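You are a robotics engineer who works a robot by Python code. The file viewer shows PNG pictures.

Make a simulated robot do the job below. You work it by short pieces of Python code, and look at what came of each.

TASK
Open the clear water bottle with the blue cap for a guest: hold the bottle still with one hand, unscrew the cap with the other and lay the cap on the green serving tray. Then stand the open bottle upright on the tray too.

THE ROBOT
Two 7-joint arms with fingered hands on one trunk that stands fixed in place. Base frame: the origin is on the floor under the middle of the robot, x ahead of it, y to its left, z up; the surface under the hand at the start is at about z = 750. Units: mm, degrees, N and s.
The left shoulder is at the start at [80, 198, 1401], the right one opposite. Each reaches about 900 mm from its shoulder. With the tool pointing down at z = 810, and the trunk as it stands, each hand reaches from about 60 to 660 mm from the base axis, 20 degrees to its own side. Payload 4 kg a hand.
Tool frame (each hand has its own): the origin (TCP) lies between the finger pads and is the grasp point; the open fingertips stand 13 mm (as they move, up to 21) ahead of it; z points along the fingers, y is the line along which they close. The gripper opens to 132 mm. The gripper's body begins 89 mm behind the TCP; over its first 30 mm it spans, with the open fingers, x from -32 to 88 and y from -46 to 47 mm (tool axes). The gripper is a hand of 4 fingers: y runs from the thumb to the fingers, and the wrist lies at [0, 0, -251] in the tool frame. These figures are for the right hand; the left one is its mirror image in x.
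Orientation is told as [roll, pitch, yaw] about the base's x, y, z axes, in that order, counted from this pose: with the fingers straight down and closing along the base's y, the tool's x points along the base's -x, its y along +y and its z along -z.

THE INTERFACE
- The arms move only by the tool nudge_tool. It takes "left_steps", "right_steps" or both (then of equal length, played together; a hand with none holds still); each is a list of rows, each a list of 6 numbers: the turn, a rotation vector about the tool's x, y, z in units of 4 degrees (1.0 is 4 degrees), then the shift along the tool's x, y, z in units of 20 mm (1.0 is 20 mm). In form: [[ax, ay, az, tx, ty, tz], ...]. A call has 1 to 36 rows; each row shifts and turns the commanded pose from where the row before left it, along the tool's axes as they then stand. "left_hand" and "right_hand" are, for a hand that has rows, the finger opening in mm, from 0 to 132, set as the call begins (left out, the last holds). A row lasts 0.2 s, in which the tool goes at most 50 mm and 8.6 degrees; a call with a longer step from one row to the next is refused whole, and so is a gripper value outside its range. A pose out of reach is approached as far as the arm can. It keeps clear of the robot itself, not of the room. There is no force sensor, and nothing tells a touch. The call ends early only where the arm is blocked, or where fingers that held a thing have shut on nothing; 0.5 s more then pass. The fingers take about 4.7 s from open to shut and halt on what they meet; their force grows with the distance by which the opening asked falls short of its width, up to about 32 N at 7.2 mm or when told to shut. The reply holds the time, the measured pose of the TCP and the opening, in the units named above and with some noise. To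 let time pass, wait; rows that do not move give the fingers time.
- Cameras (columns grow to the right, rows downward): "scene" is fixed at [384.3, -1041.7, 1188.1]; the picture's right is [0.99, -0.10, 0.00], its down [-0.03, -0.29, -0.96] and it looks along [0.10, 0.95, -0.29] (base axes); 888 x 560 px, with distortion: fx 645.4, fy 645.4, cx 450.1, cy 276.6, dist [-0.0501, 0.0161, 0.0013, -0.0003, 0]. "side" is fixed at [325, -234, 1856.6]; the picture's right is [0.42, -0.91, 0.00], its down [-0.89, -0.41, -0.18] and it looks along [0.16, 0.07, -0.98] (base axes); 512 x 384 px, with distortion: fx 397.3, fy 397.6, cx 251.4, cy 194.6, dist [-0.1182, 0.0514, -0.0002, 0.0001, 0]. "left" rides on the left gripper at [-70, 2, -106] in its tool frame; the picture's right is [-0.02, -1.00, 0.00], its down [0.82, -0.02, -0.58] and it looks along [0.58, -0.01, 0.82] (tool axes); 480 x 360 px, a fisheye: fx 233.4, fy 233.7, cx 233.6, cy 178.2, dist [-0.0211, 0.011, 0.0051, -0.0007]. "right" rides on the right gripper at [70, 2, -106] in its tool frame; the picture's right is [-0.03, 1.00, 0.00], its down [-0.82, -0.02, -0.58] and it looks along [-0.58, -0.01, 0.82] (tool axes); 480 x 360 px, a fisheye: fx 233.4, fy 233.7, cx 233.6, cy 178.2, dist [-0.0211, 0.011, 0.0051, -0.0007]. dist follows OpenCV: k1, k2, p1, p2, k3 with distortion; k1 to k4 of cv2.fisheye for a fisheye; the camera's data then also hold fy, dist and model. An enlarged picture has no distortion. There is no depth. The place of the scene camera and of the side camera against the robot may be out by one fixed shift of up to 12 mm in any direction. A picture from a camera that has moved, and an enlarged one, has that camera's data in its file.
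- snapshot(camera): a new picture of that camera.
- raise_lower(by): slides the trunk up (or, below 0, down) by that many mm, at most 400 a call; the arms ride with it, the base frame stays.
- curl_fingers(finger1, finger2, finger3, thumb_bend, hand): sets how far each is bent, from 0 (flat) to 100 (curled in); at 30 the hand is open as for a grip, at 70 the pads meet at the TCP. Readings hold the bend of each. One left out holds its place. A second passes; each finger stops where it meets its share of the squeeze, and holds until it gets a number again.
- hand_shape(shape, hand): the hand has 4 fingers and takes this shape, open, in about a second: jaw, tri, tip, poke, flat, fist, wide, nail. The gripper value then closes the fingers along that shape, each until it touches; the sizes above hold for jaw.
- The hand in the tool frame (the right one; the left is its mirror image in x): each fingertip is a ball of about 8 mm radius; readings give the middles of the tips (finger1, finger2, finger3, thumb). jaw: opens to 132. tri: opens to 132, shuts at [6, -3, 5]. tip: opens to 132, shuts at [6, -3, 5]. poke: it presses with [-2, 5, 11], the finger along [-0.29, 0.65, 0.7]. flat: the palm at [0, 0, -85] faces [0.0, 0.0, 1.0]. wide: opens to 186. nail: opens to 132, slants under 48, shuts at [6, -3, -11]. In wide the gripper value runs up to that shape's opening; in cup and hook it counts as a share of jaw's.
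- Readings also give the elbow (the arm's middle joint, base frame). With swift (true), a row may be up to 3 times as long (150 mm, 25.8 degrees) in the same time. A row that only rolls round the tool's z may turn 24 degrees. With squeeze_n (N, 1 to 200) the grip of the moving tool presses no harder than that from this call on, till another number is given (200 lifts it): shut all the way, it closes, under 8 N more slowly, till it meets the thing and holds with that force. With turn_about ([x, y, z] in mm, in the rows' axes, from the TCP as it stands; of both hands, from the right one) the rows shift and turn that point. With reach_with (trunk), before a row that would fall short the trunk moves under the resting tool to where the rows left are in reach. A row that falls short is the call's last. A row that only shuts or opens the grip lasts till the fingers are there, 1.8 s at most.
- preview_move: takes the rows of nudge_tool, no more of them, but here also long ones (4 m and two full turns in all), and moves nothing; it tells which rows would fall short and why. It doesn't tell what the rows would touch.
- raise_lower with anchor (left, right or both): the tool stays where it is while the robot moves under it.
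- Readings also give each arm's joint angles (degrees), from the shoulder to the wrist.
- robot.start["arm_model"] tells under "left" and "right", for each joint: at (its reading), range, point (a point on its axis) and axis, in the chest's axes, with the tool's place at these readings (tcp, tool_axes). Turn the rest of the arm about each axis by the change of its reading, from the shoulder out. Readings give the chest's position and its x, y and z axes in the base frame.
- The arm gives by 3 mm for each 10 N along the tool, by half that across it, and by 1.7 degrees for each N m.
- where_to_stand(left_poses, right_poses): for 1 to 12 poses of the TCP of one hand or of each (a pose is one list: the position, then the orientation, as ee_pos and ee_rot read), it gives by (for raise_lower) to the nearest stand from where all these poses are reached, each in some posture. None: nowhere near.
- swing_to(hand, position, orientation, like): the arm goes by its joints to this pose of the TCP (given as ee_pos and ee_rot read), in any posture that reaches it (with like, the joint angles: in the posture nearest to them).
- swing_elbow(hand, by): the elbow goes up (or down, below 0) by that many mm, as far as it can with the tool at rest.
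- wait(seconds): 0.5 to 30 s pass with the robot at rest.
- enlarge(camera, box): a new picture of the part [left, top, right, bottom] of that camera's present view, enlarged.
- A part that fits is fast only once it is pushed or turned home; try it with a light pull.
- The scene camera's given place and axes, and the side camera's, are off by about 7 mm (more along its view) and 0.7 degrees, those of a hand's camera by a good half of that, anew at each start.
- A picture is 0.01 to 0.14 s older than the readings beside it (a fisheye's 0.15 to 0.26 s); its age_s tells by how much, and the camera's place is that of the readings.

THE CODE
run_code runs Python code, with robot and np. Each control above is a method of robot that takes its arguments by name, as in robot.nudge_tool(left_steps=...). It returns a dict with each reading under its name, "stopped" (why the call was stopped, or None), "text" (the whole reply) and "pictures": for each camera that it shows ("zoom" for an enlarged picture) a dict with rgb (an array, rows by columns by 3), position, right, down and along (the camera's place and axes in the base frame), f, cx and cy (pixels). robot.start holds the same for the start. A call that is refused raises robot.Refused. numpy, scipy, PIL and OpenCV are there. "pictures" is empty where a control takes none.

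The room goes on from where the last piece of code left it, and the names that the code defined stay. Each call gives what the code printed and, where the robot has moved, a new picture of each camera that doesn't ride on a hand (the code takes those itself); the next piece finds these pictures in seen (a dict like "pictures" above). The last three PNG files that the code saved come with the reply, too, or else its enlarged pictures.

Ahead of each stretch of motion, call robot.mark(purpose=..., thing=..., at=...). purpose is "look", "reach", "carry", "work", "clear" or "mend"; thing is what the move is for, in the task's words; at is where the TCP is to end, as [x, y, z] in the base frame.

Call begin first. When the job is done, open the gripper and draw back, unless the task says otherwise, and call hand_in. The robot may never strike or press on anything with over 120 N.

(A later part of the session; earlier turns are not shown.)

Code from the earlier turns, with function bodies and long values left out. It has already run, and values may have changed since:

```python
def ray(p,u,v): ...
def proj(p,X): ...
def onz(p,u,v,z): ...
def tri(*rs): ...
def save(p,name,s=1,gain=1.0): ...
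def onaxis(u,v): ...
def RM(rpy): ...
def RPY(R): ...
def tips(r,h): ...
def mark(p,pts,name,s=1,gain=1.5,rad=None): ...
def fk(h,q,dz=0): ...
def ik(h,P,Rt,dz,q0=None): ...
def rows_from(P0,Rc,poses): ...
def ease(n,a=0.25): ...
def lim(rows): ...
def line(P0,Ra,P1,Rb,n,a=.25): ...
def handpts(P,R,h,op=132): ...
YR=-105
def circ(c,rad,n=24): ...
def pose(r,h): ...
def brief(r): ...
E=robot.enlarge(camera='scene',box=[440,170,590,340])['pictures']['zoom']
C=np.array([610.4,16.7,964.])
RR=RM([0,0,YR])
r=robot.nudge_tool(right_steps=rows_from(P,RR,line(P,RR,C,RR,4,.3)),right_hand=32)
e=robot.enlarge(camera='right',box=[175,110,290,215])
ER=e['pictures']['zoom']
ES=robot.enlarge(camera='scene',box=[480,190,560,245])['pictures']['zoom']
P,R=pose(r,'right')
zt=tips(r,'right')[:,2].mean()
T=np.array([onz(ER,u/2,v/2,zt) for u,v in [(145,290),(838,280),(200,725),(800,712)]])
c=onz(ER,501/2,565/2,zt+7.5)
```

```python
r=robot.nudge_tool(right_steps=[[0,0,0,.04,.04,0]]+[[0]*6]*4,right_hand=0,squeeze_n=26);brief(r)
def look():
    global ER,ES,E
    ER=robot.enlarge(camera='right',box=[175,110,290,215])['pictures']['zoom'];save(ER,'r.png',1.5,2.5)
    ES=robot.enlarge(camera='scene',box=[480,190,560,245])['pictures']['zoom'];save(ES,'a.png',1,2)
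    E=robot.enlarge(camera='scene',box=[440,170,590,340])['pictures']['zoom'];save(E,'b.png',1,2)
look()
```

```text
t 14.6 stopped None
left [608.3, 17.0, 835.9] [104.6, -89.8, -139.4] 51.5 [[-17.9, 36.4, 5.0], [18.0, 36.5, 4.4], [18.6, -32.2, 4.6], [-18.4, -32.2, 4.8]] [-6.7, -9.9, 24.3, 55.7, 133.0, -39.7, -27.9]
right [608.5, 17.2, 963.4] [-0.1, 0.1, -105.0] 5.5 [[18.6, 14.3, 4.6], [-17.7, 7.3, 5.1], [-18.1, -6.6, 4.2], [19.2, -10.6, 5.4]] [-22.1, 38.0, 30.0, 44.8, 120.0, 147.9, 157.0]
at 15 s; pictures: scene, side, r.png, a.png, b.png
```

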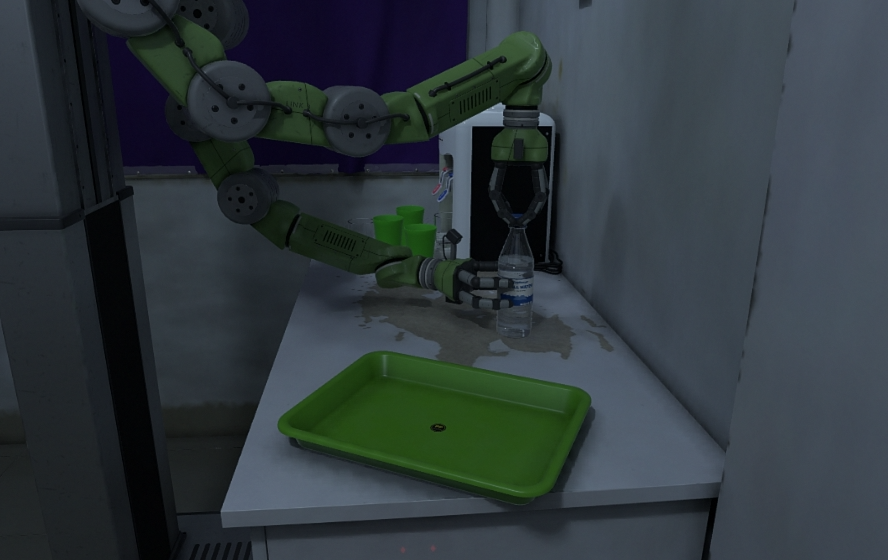

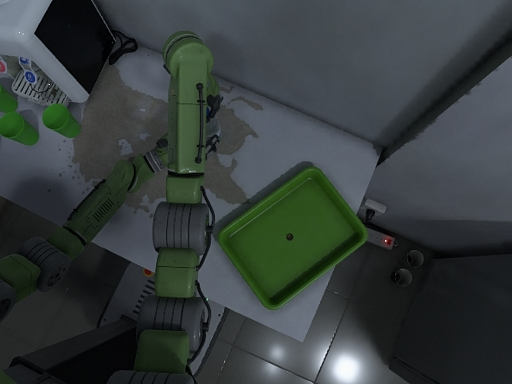

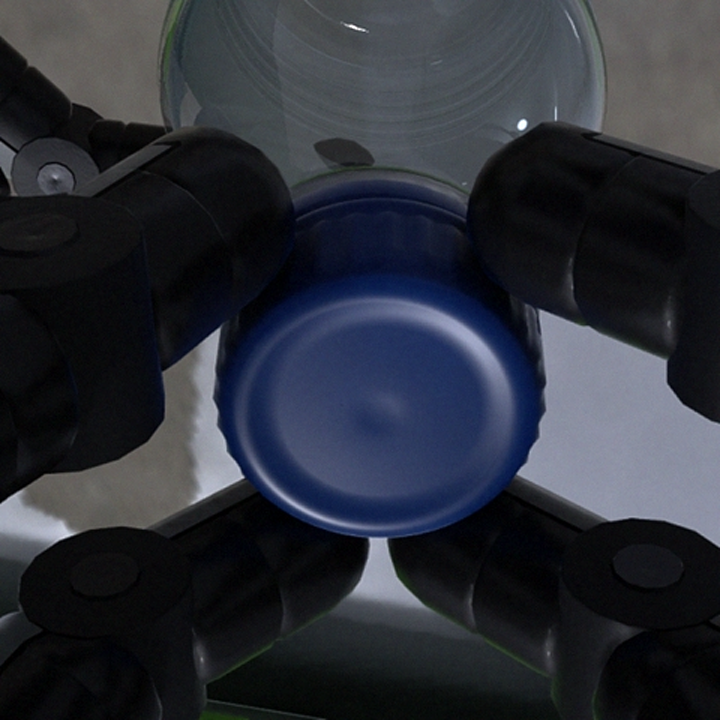

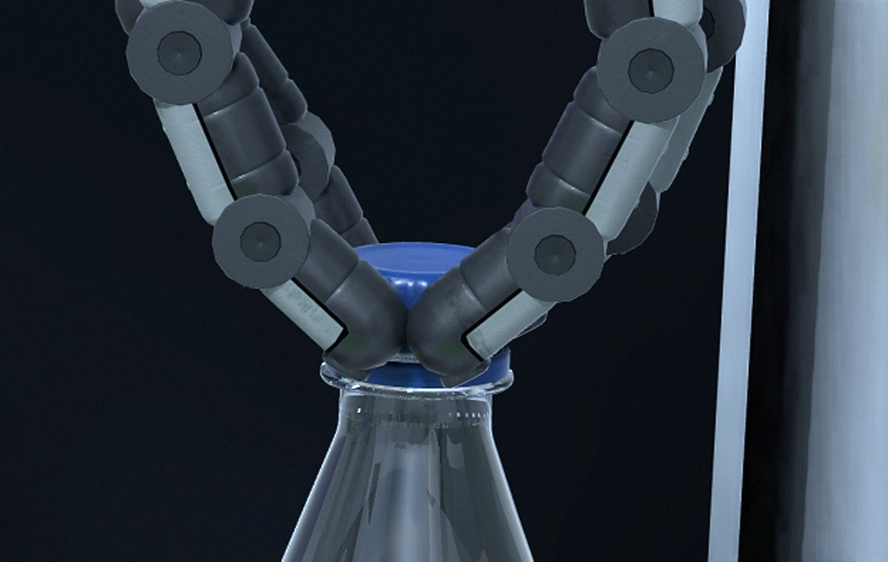

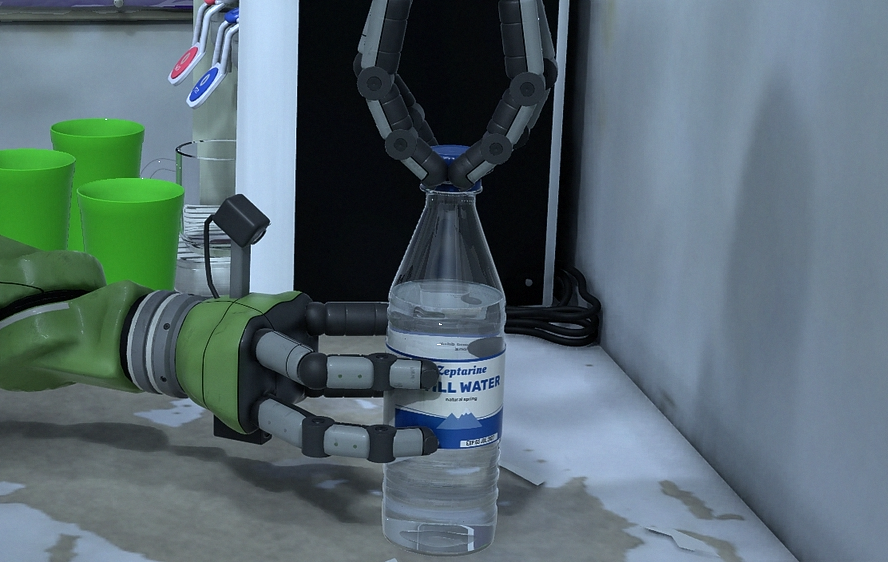

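```python
def turn_rows(deg,n,pitch=2.7,a=.2):
    s=np.diff(np.r_[0,ease(n,a)])*deg
    return [[0,0,float(-d/4),0,0,float(-pitch*d/360/20)] for d in s]
robot.mark(purpose='work',thing='blue cap',at=[610,17,966])
rows=turn_rows(95,9);rows[0][3]=.05;rows[0][4]=.04
r=robot.nudge_tool(right_steps=rows);brief(r);look()
```

```text
t 17.0 stopped None
left [607.3, 17.1, 836.9] [98.0, -89.4, -132.7] 52.1 [[-17.5, 36.3, 4.0], [18.0, 36.5, 4.4], [18.6, -32.2, 4.6], [-18.4, -32.2, 4.8]] [-6.7, -9.5, 23.0, 56.8, 132.8, -39.4, -28.1]
right [610.3, 18.9, 965.0] [0.0, 0.1, -10.1] 0.1 [[17.9, 10.1, 4.4], [-17.7, -1.1, 3.5], [-18.1, -6.6, 4.2], [20.3, 4.9, -1.7]] [-22.2, 35.0, 44.3, 28.1, 128.2, 137.0, 70.6]
at 17 s; pictures: scene, side, r.png, a.png, b.png
```

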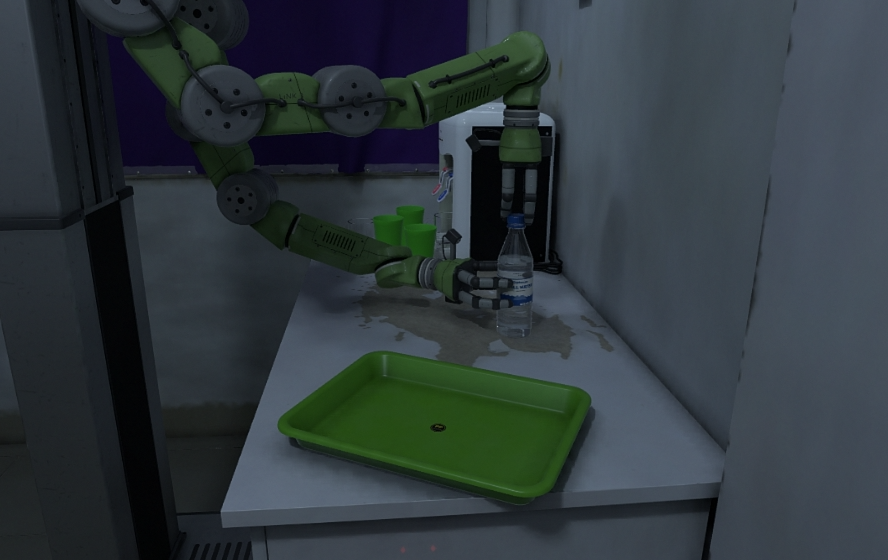

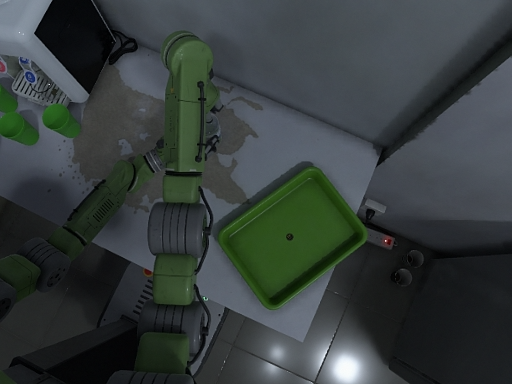

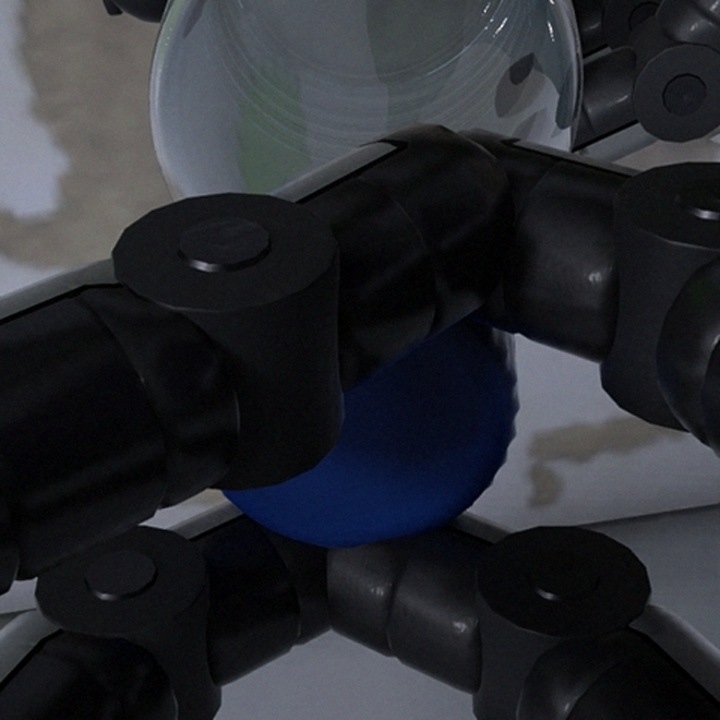

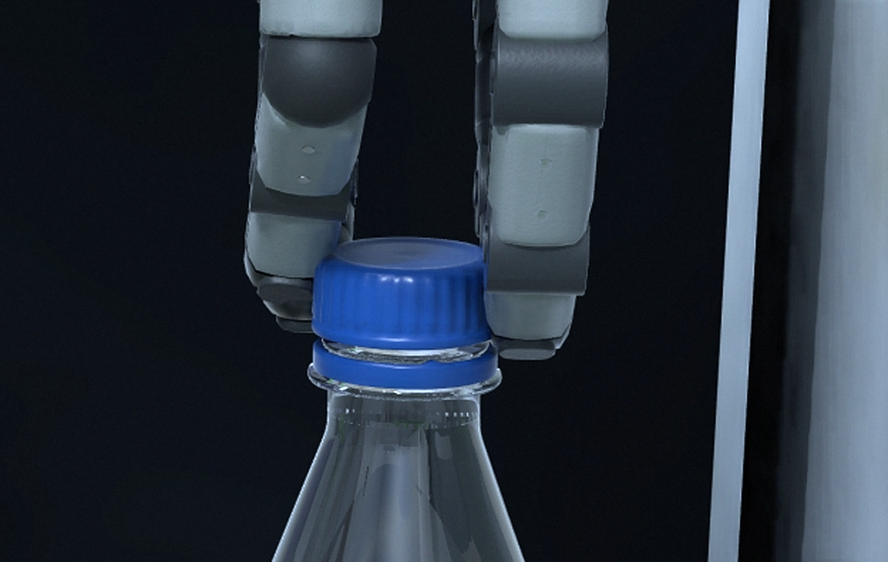

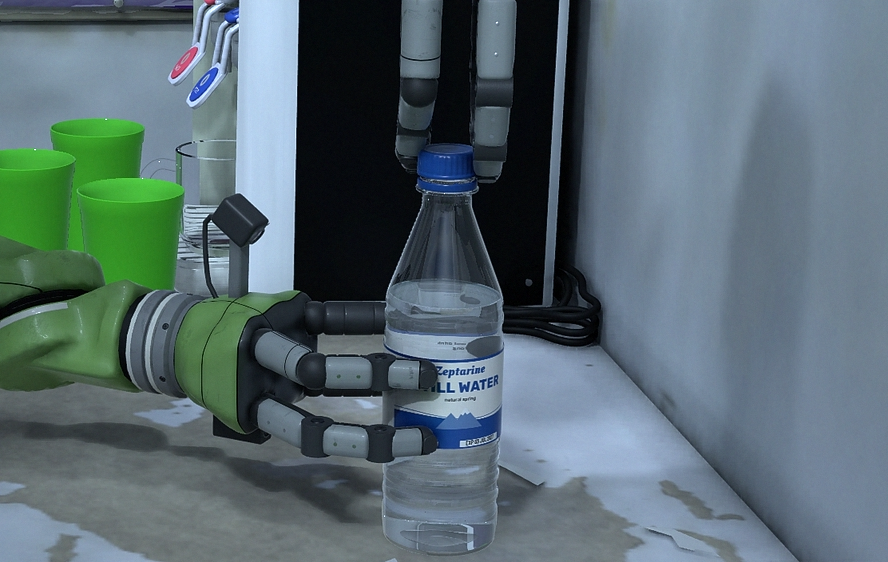

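```python
robot.mark(purpose='mend',thing='blue cap',at=[610,18,966])
r=robot.nudge_tool(right_steps=[[0]*6],right_hand=28);brief(r)
rows=turn_rows(-100,6,pitch=0)
rows[1][5]=-.05
r=robot.nudge_tool(right_steps=rows);brief(r);look()
```

```text
t 18.3 stopped None
left [608.3, 14.4, 837.5] [86.3, -88.1, -121.4] 52.8 [[-18.3, 33.9, 5.1], [17.9, 34.5, 4.7], [18.2, -32.6, 5.1], [-17.9, -34.1, 4.7]] [-6.8, -9.4, 23.1, 56.8, 131.9, -39.3, -28.6]
right [611.6, 19.8, 968.5] [0.0, 0.1, -10.2] 26.7 [[18.3, 16.7, 2.4], [-18.0, 16.2, 2.6], [-18.5, -9.6, 0.8], [18.9, -19.9, 4.2]] [-22.3, 35.7, 44.0, 27.8, 128.2, 137.1, 70.6]
t 20.0 stopped None
left [607.2, 18.3, 836.3] [-177.3, -89.7, 142.2] 52.6 [[-18.2, 35.3, 4.5], [17.8, 34.2, 4.8], [18.2, -32.6, 5.1], [-18.2, -33.1, 4.1]] [-6.3, -9.3, 22.7, 56.5, 133.2, -40.4, -27.5]
right [612.1, 17.6, 968.6] [0.3, -0.1, -109.9] 19.5 [[18.7, 16.3, 5.8], [-17.1, 17.7, 5.0], [-17.5, -4.8, 0.8], [19.4, -20.1, 5.9]] [-22.1, 39.5, 28.0, 45.6, 119.2, 148.2, 161.5]
at 20 s; pictures: scene, side, r.png, a.png, b.png
```

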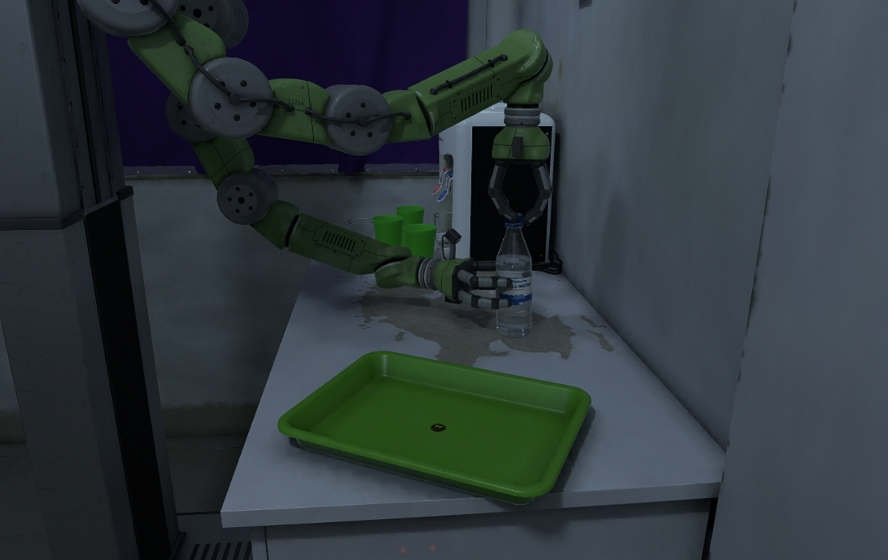

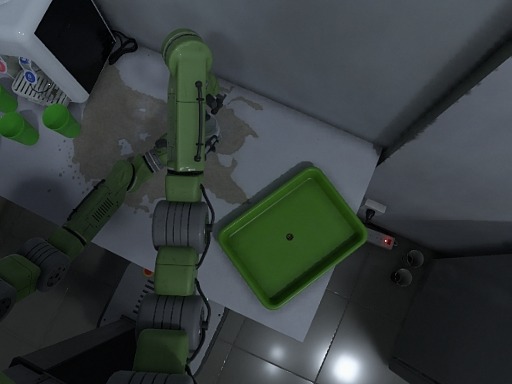

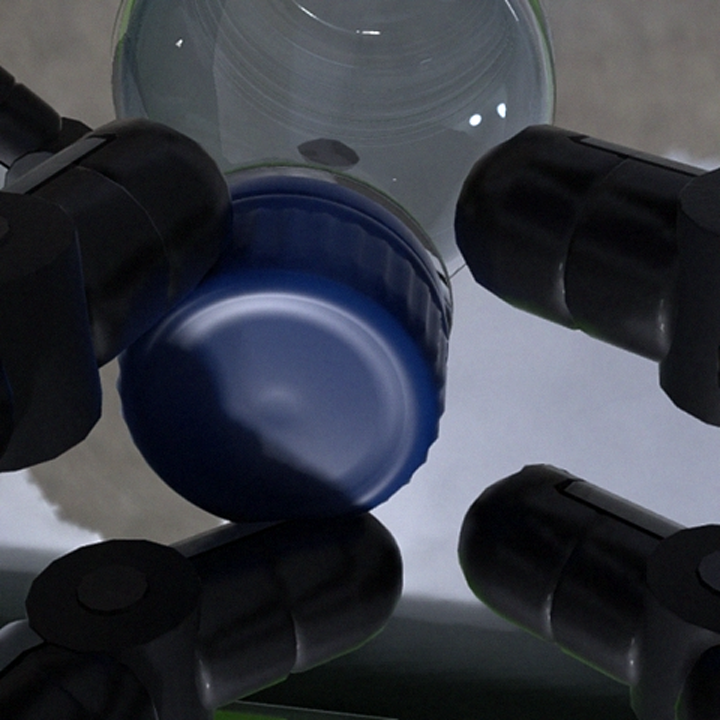

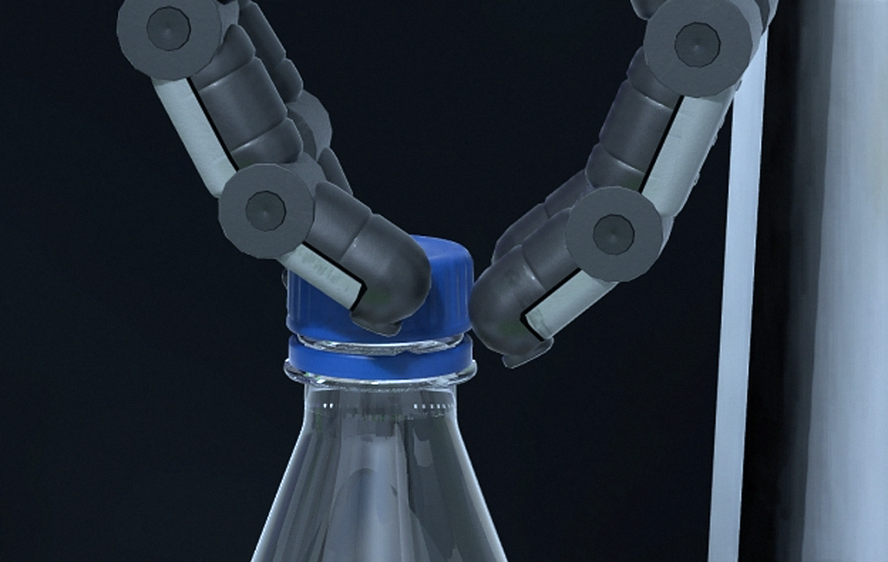

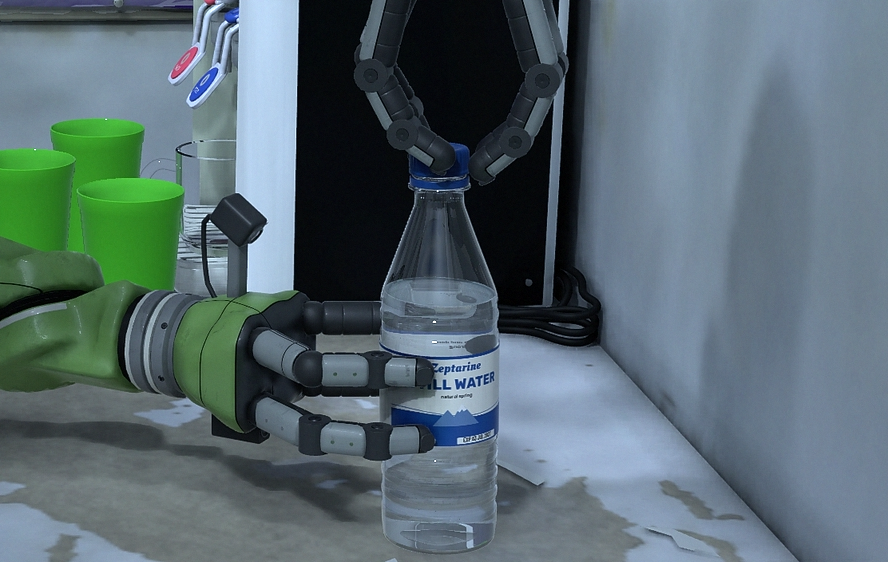

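```python
r=robot.nudge_tool(right_steps=[[0,0,0,0,-.1,0]]*2+[[0]*6]*4,right_hand=56);brief(r);look()
```

```text
t 21.3 stopped None
left [609.3, 17.2, 836.3] [82.9, -89.9, -117.9] 53.0 [[-18.2, 35.3, 4.5], [17.8, 34.2, 4.8], [18.2, -32.2, 4.1], [-18.2, -33.1, 4.1]] [-6.5, -9.3, 23.1, 56.4, 132.4, -39.8, -27.1]
right [606.4, 19.9, 966.8] [0.2, -0.1, -109.9] 56.2 [[18.4, 35.9, 4.8], [-17.7, 36.4, 5.5], [-18.0, -35.9, 5.9], [18.7, -36.3, 5.7]] [-22.5, 38.0, 29.3, 46.1, 118.4, 149.4, 161.0]
at 21 s; pictures: scene, side, r.png, a.png, b.png
```

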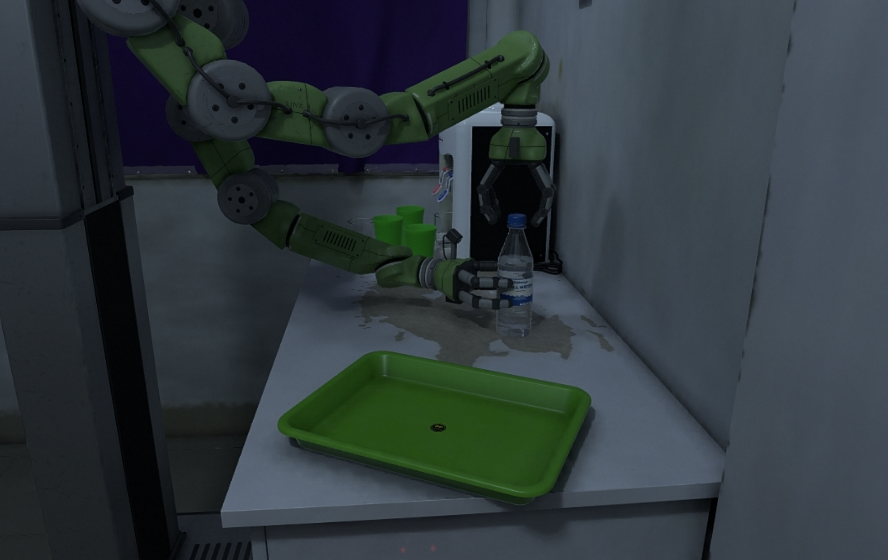

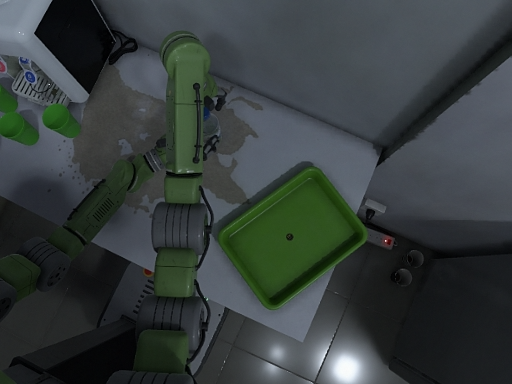

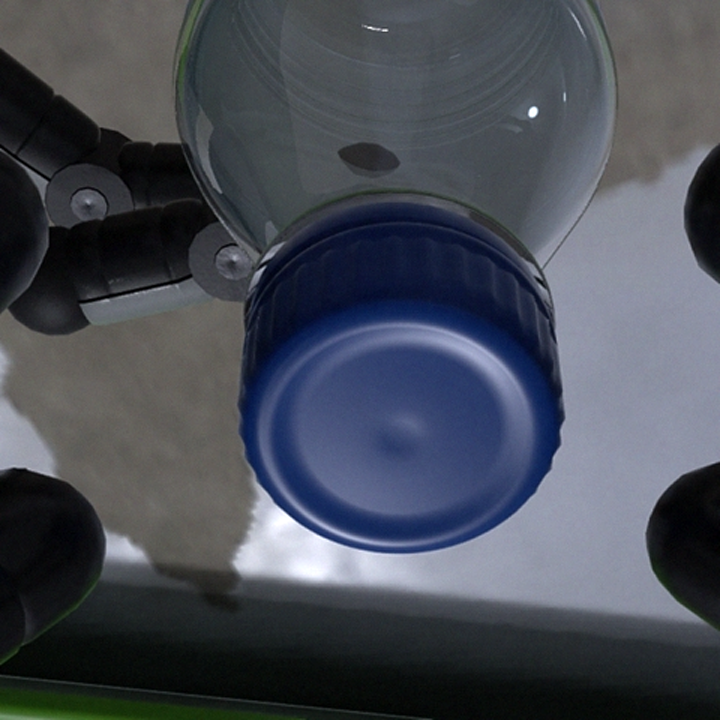

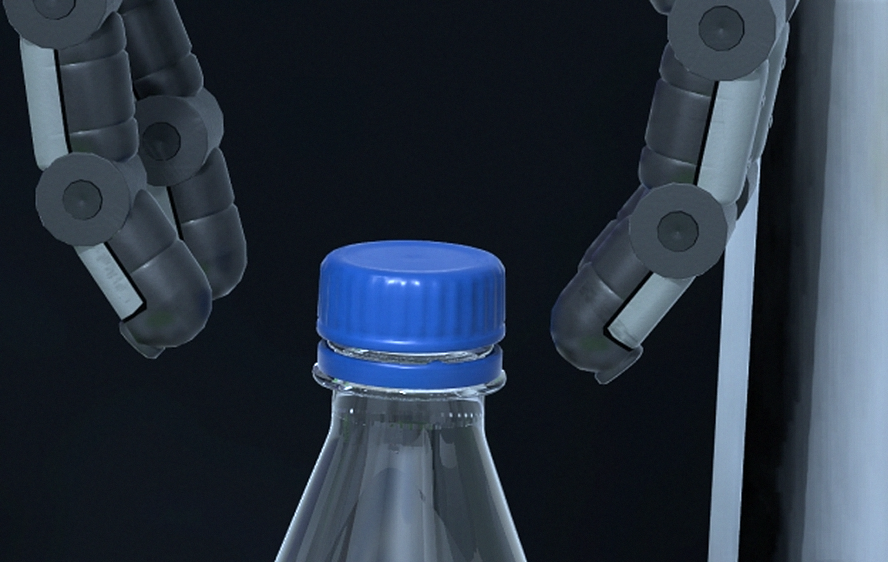

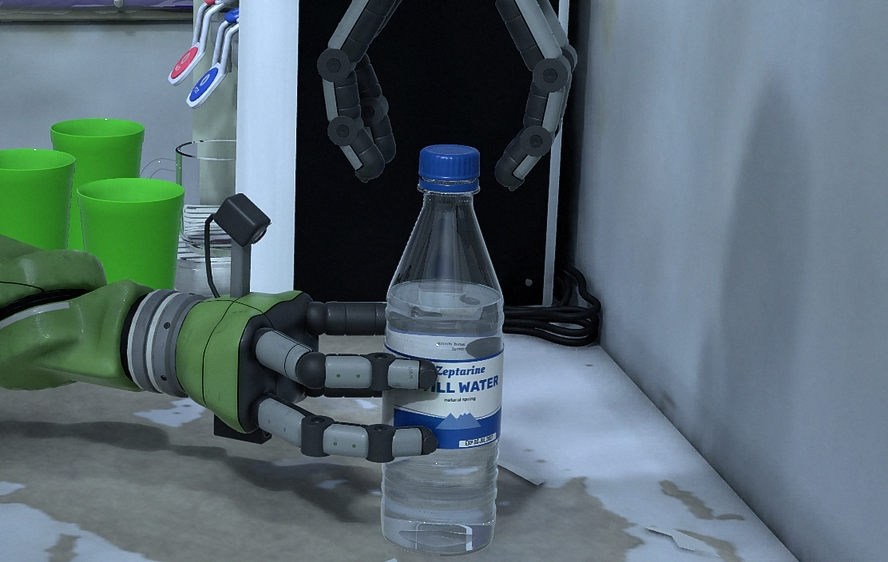

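```python
P,R=pose(r,'right');zt=tips(r,'right')[:,2].mean()
Tref=np.array([onz(ER,u/2,v/2,zt) for u,v in [(145,290),(838,280),(200,725),(800,712)]])
c=onz(ER,402/1.5,436/1.5,zt+7.0)
off=(c-Tref[2:].mean(0))@R;print(off,(c-Tref.mean(0))@R)
d=np.array([off[0],off[1]+.4,0.]);print(d)
robot.mark(purpose='mend',thing='blue cap',at=(P+R@d).tolist())
r=robot.nudge_tool(right_steps=[[0,0,0]+(d*k/20).tolist() for k in(.25,.5,.25)],right_hand=46);brief(r)
def look():
    global ER,ES,E
    ER=robot.enlarge(camera='right',box=[175,130,290,235])['pictures']['zoom'];save(ER,'r.png',1.5,2.5)
    ES=robot.enlarge(camera='scene',box=[480,190,560,245])['pictures']['zoom'];save(ES,'a.png',1,2)
    E=robot.enlarge(camera='scene',box=[440,170,590,340])['pictures']['zoom'];save(E,'b.png',1,2)
look()
```

```text
[17.7  2.9 -7. ] [-0.7  2.8 -7. ]
[17.7  3.3  0. ]
t 22.4 stopped None
left [609.2, 17.2, 836.3] [84.2, -89.9, -119.2] 53.0 [[-18.2, 35.3, 4.5], [17.8, 34.2, 4.8], [18.2, -32.2, 4.1], [-18.2, -33.1, 4.1]] [-6.5, -9.4, 23.1, 56.4, 132.4, -39.8, -27.1]
right [616.3, 34.3, 966.4] [0.1, -0.3, -109.9] 45.3 [[17.4, 30.0, 5.9], [-17.8, 30.9, 4.4], [-18.2, -30.6, 5.4], [18.9, -29.1, 5.2]] [-23.6, 43.5, 23.5, 44.7, 121.6, 145.4, 165.3]
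at 22 s; pictures: scene, side, r.png, a.png, b.png
```

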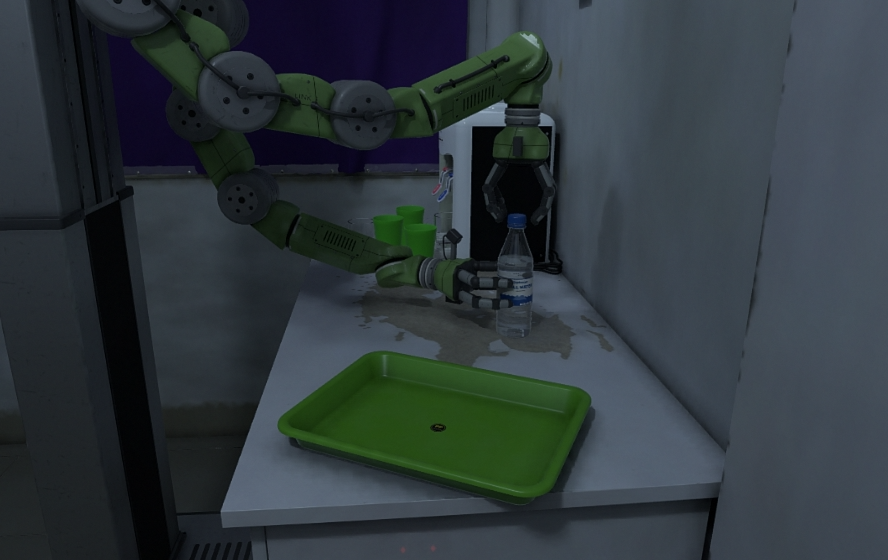

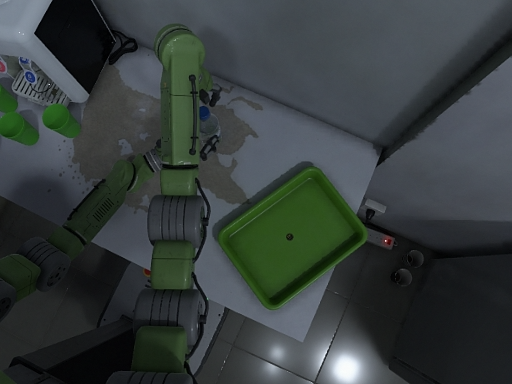

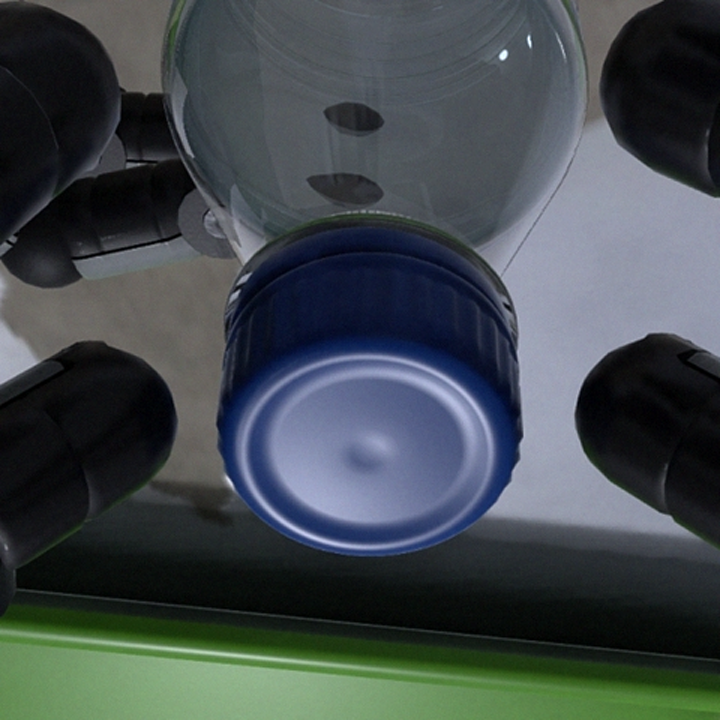

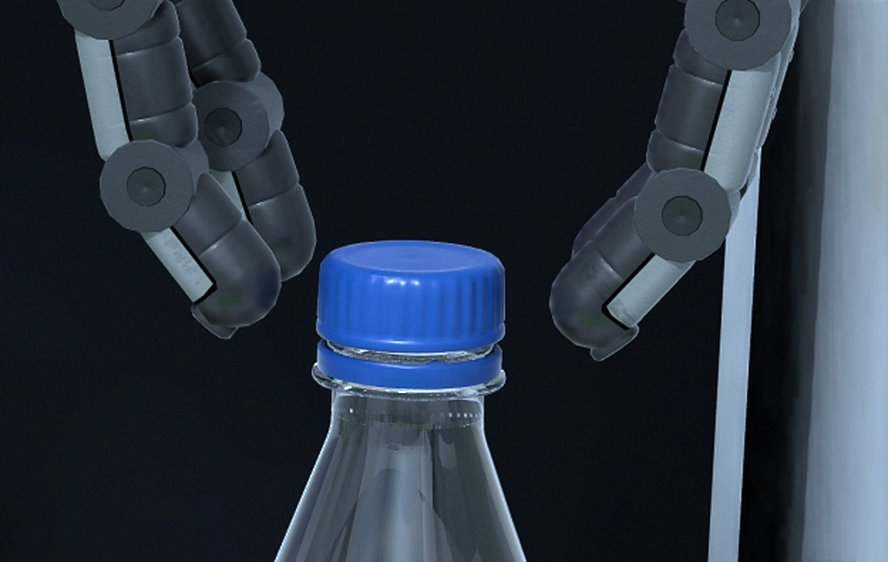

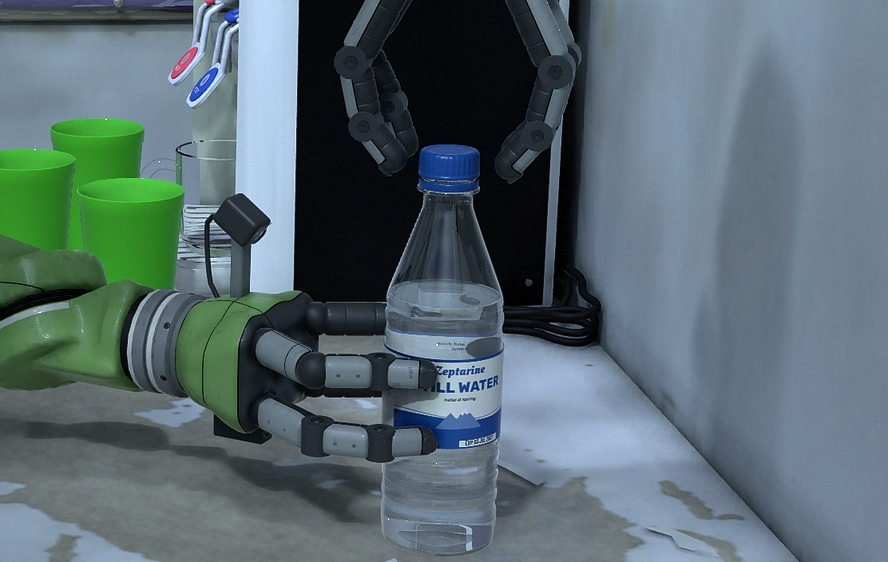

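```python
r=robot.curl_fingers(finger2=76,finger3=76,hand='right');brief(r);print(r['right_bend']);look()
try: print(robot.preview_move(right_steps=turn_rows(325,28),turn_about=[-18,0,0])['text'])
except Exception as ex: print(ex)
```

```text
t 23.3 stopped None
left [609.3, 17.1, 836.3] [70.7, -89.8, -105.6] 53.0 [[-18.2, 35.3, 4.5], [17.8, 34.2, 4.8], [18.2, -32.2, 4.1], [-18.2, -33.1, 4.1]] [-6.5, -9.4, 23.1, 56.5, 132.4, -39.7, -27.2]
right [616.6, 34.3, 965.9] [0.1, -0.3, -110.0] 45.6 [[17.4, 30.0, 5.9], [-18.3, 20.3, 3.7], [-17.8, -20.5, 5.1], [19.1, -30.5, 4.9]] [-23.6, 43.5, 23.3, 44.8, 121.8, 145.2, 165.5]
[56.0, 63.0, 62.0, 56.0]
every row is in reach
right fingertips at the last pose, as now bent (base frame): [[657.0, 14.0, 964.0], [622.0, 0.0, 965.0], [598.0, 35.0, 964.0], [623.0, 64.0, 964.0]]
at 23 s; pictures: scene, side, r.png, a.png, b.png
```

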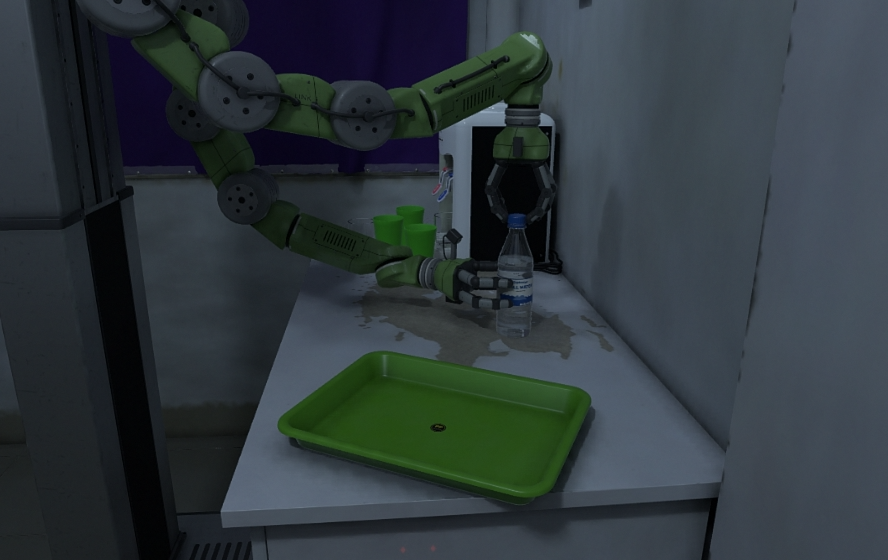

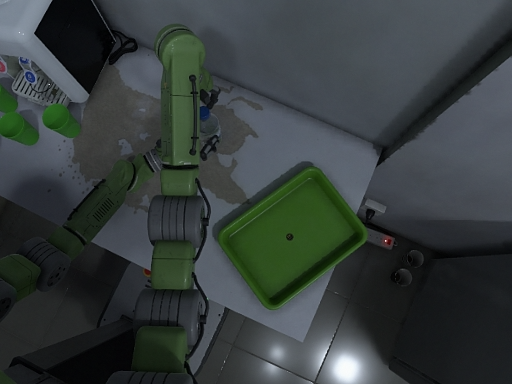

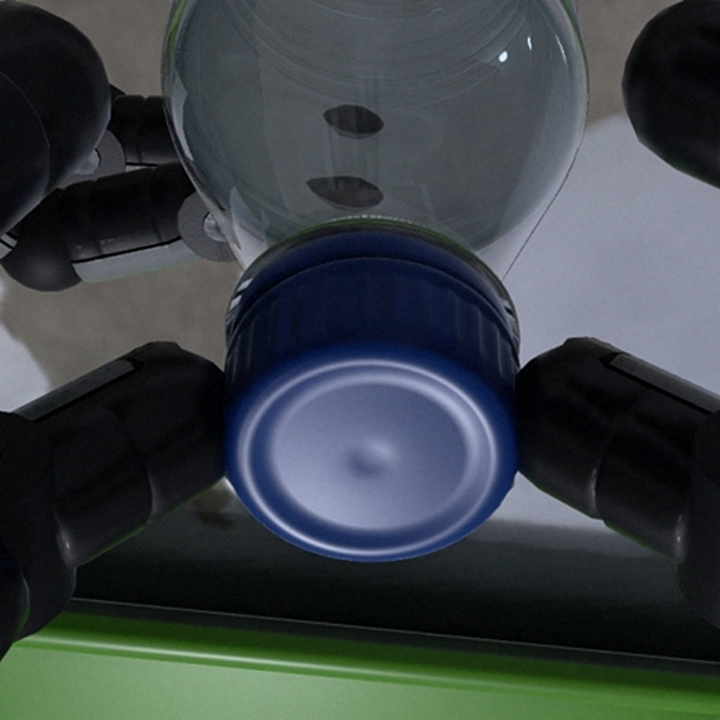

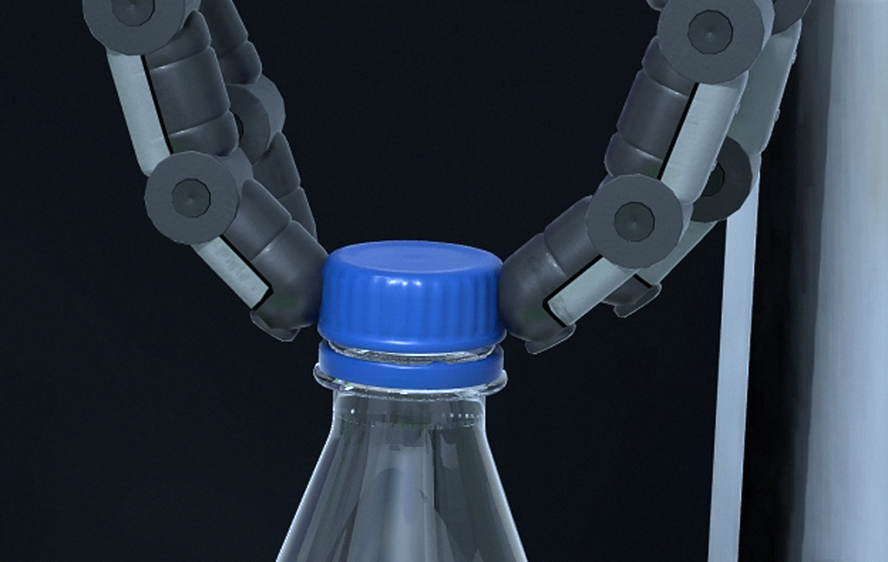

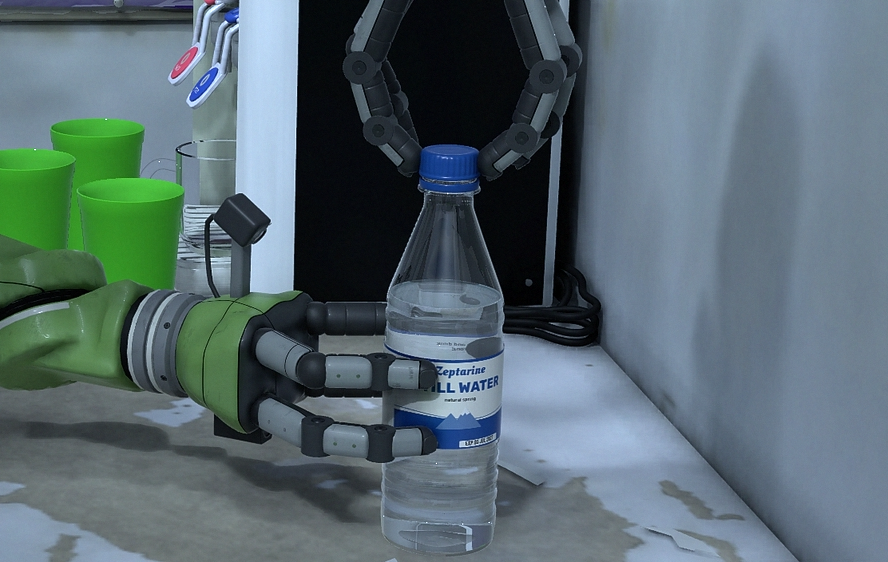

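```python
robot.mark(purpose='work',thing='blue cap',at=[604,0,968])
r=robot.nudge_tool(right_steps=turn_rows(180,18,pitch=3.2),turn_about=[-18.2,0,0]);brief(r);print(r['right_bend']);look()
```

```text
Traceback (most recent call last):
  File "code23", line 3, in <module>
    r=robot.nudge_tool(right_steps=turn_rows(180,18,pitch=3.2),turn_about=[-18.2,0,0]);brief(r);print(r['right_bend']);look()
Refused: row 4 steps farther than a row can; nothing moved
at 23 s; pictures: scene, side
```

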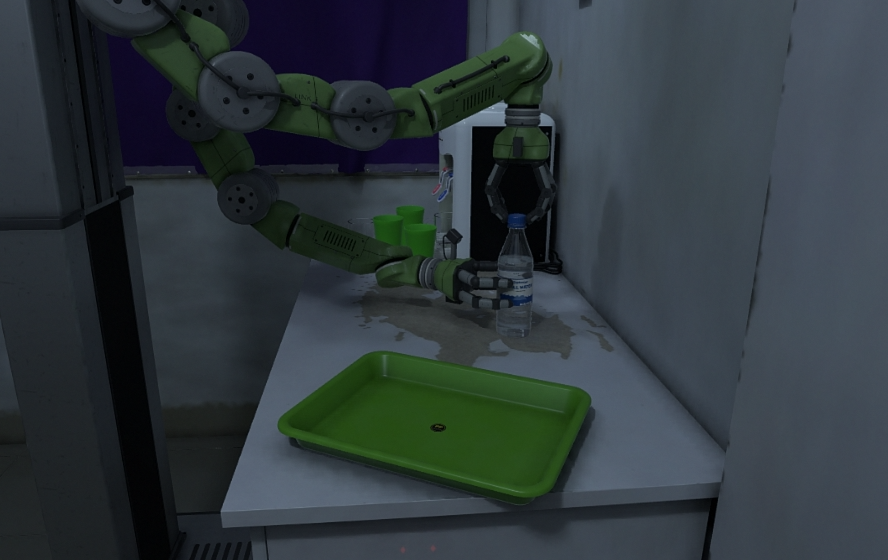

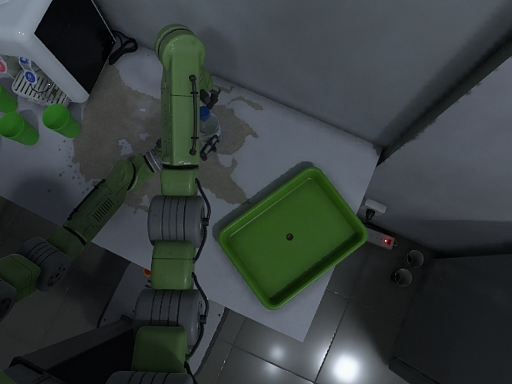

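```python
rows=turn_rows(180,24,pitch=3.2,a=.1);print(lim(rows))
r=robot.nudge_tool(right_steps=rows,turn_about=[-18.2,0,0]);brief(r);print(r['right_bend']);look()
```

```text
(np.float64(8.3), np.float64(0.1))
t 28.4 stopped None
left [609.6, 16.7, 836.2] [-70.1, -89.9, 35.1] 53.0 [[-18.2, 35.3, 4.5], [18.9, 34.7, 3.9], [18.2, -32.2, 4.1], [-18.2, -33.1, 4.1]] [-6.6, -8.4, 21.5, 56.8, 133.0, -39.8, -27.6]
right [602.7, -0.5, 967.8] [0.1, 0.2, 69.6] 45.7 [[17.4, 30.0, 5.9], [-18.3, 20.3, 3.7], [-17.8, -20.5, 5.1], [19.1, -30.5, 4.9]] [-20.8, 29.7, 56.8, 18.3, 131.2, 132.6, -7.7]
[56.0, 63.0, 62.0, 56.0]
at 28 s; pictures: scene, side, r.png, a.png, b.png
```

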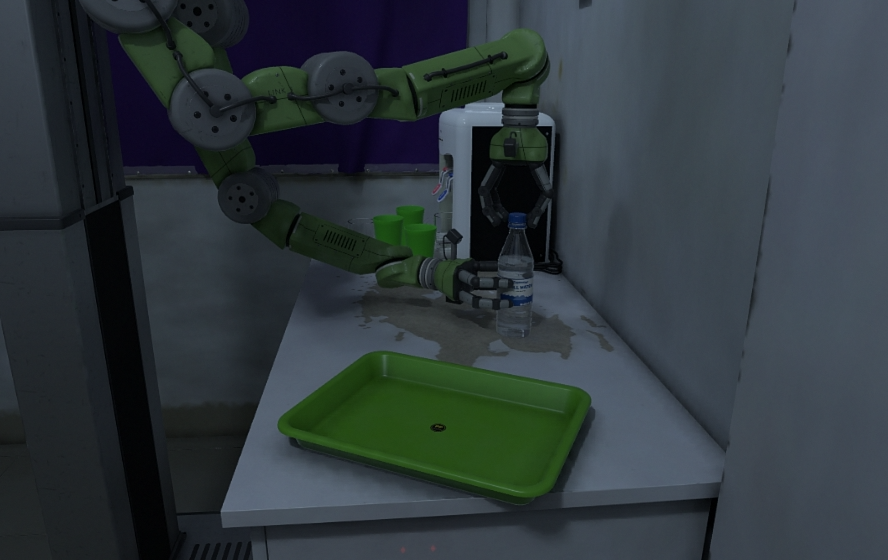

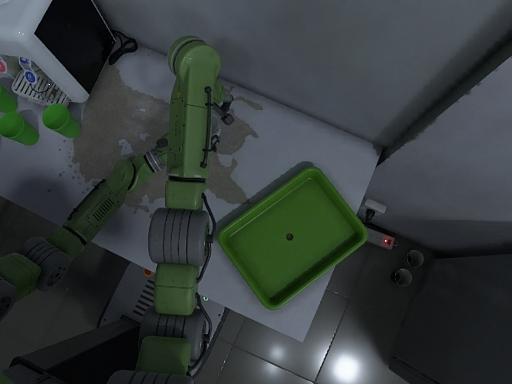

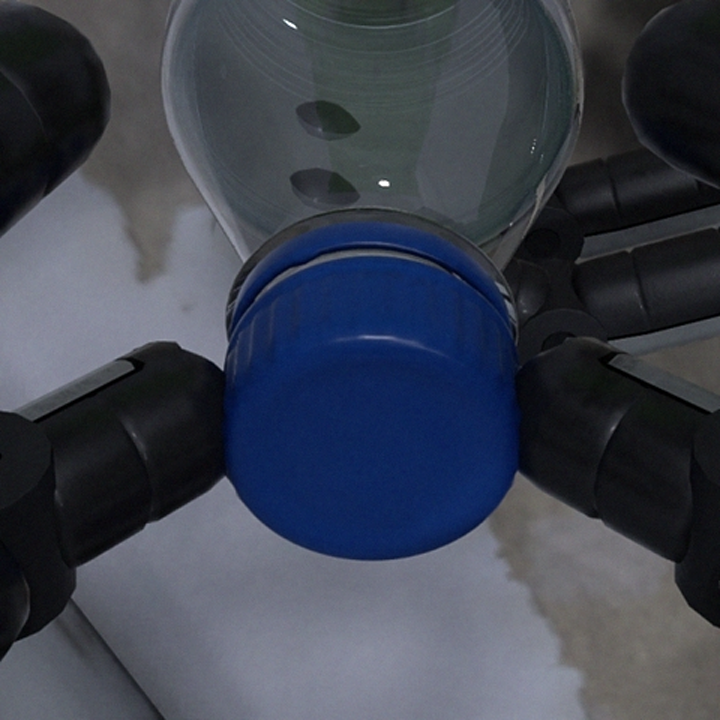

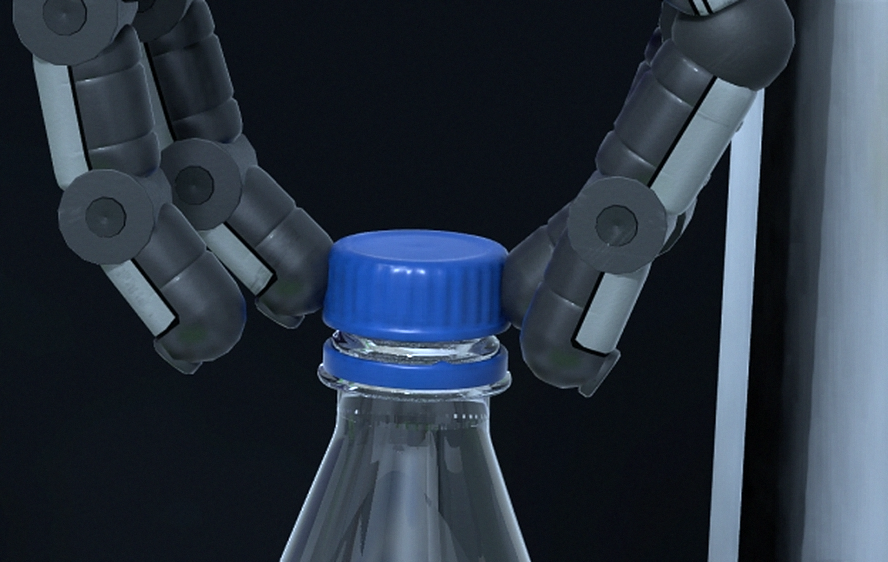

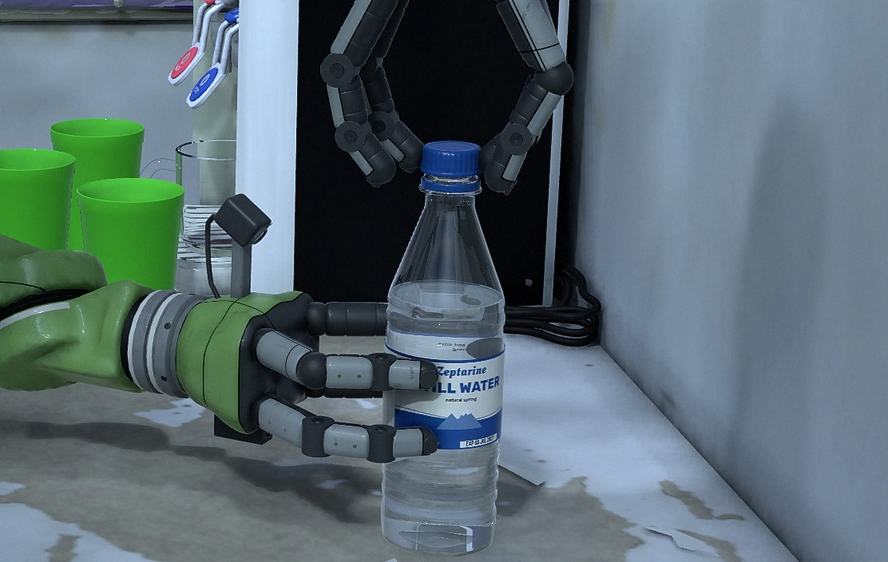

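```python
print([l for l in r['text'].split('\n') if 'allow' in l])
rows=turn_rows(152,20,pitch=5,a=.1)
for k in range(-5,0): rows[k][5]-=.3/20
print(lim(rows),robot.preview_move(right_steps=rows,turn_about=[-18.2,0,0])['text'])
robot.mark(purpose='work',thing='blue cap',at=[623,29,971])
r=robot.nudge_tool(right_steps=rows,turn_about=[-18.2,0,0]);brief(r);print(r['right_bend']);look()
```

```text
["right joints allow a turn about the tool's z of: [200.0, -170.0]"]
(np.float64(8.4), np.float64(0.4)) every row is in reach
right fingertips at the last pose, as now bent (base frame): [[657.0, 19.0, 967.0], [624.0, 2.0, 968.0], [596.0, 33.0, 967.0], [617.0, 65.0, 967.0]]
t 32.6 stopped None
left [609.1, 17.0, 836.2] [-178.2, -89.9, 143.1] 51.8 [[-18.2, 35.3, 4.5], [18.9, 34.7, 3.9], [18.2, -32.2, 4.1], [-18.1, -32.1, 5.1]] [-6.5, -10.1, 25.0, 54.8, 133.3, -40.1, -27.9]
right [622.9, 29.3, 971.8] [-0.1, -0.1, -138.1] 45.7 [[17.4, 30.0, 5.9], [-18.3, 20.3, 3.7], [-17.8, -20.5, 5.1], [19.1, -30.5, 4.9]] [-22.8, 41.0, 45.9, 15.3, 134.4, 127.9, -154.8]
[56.0, 63.0, 62.0, 56.0]
at 33 s; pictures: scene, side, r.png, a.png, b.png
```

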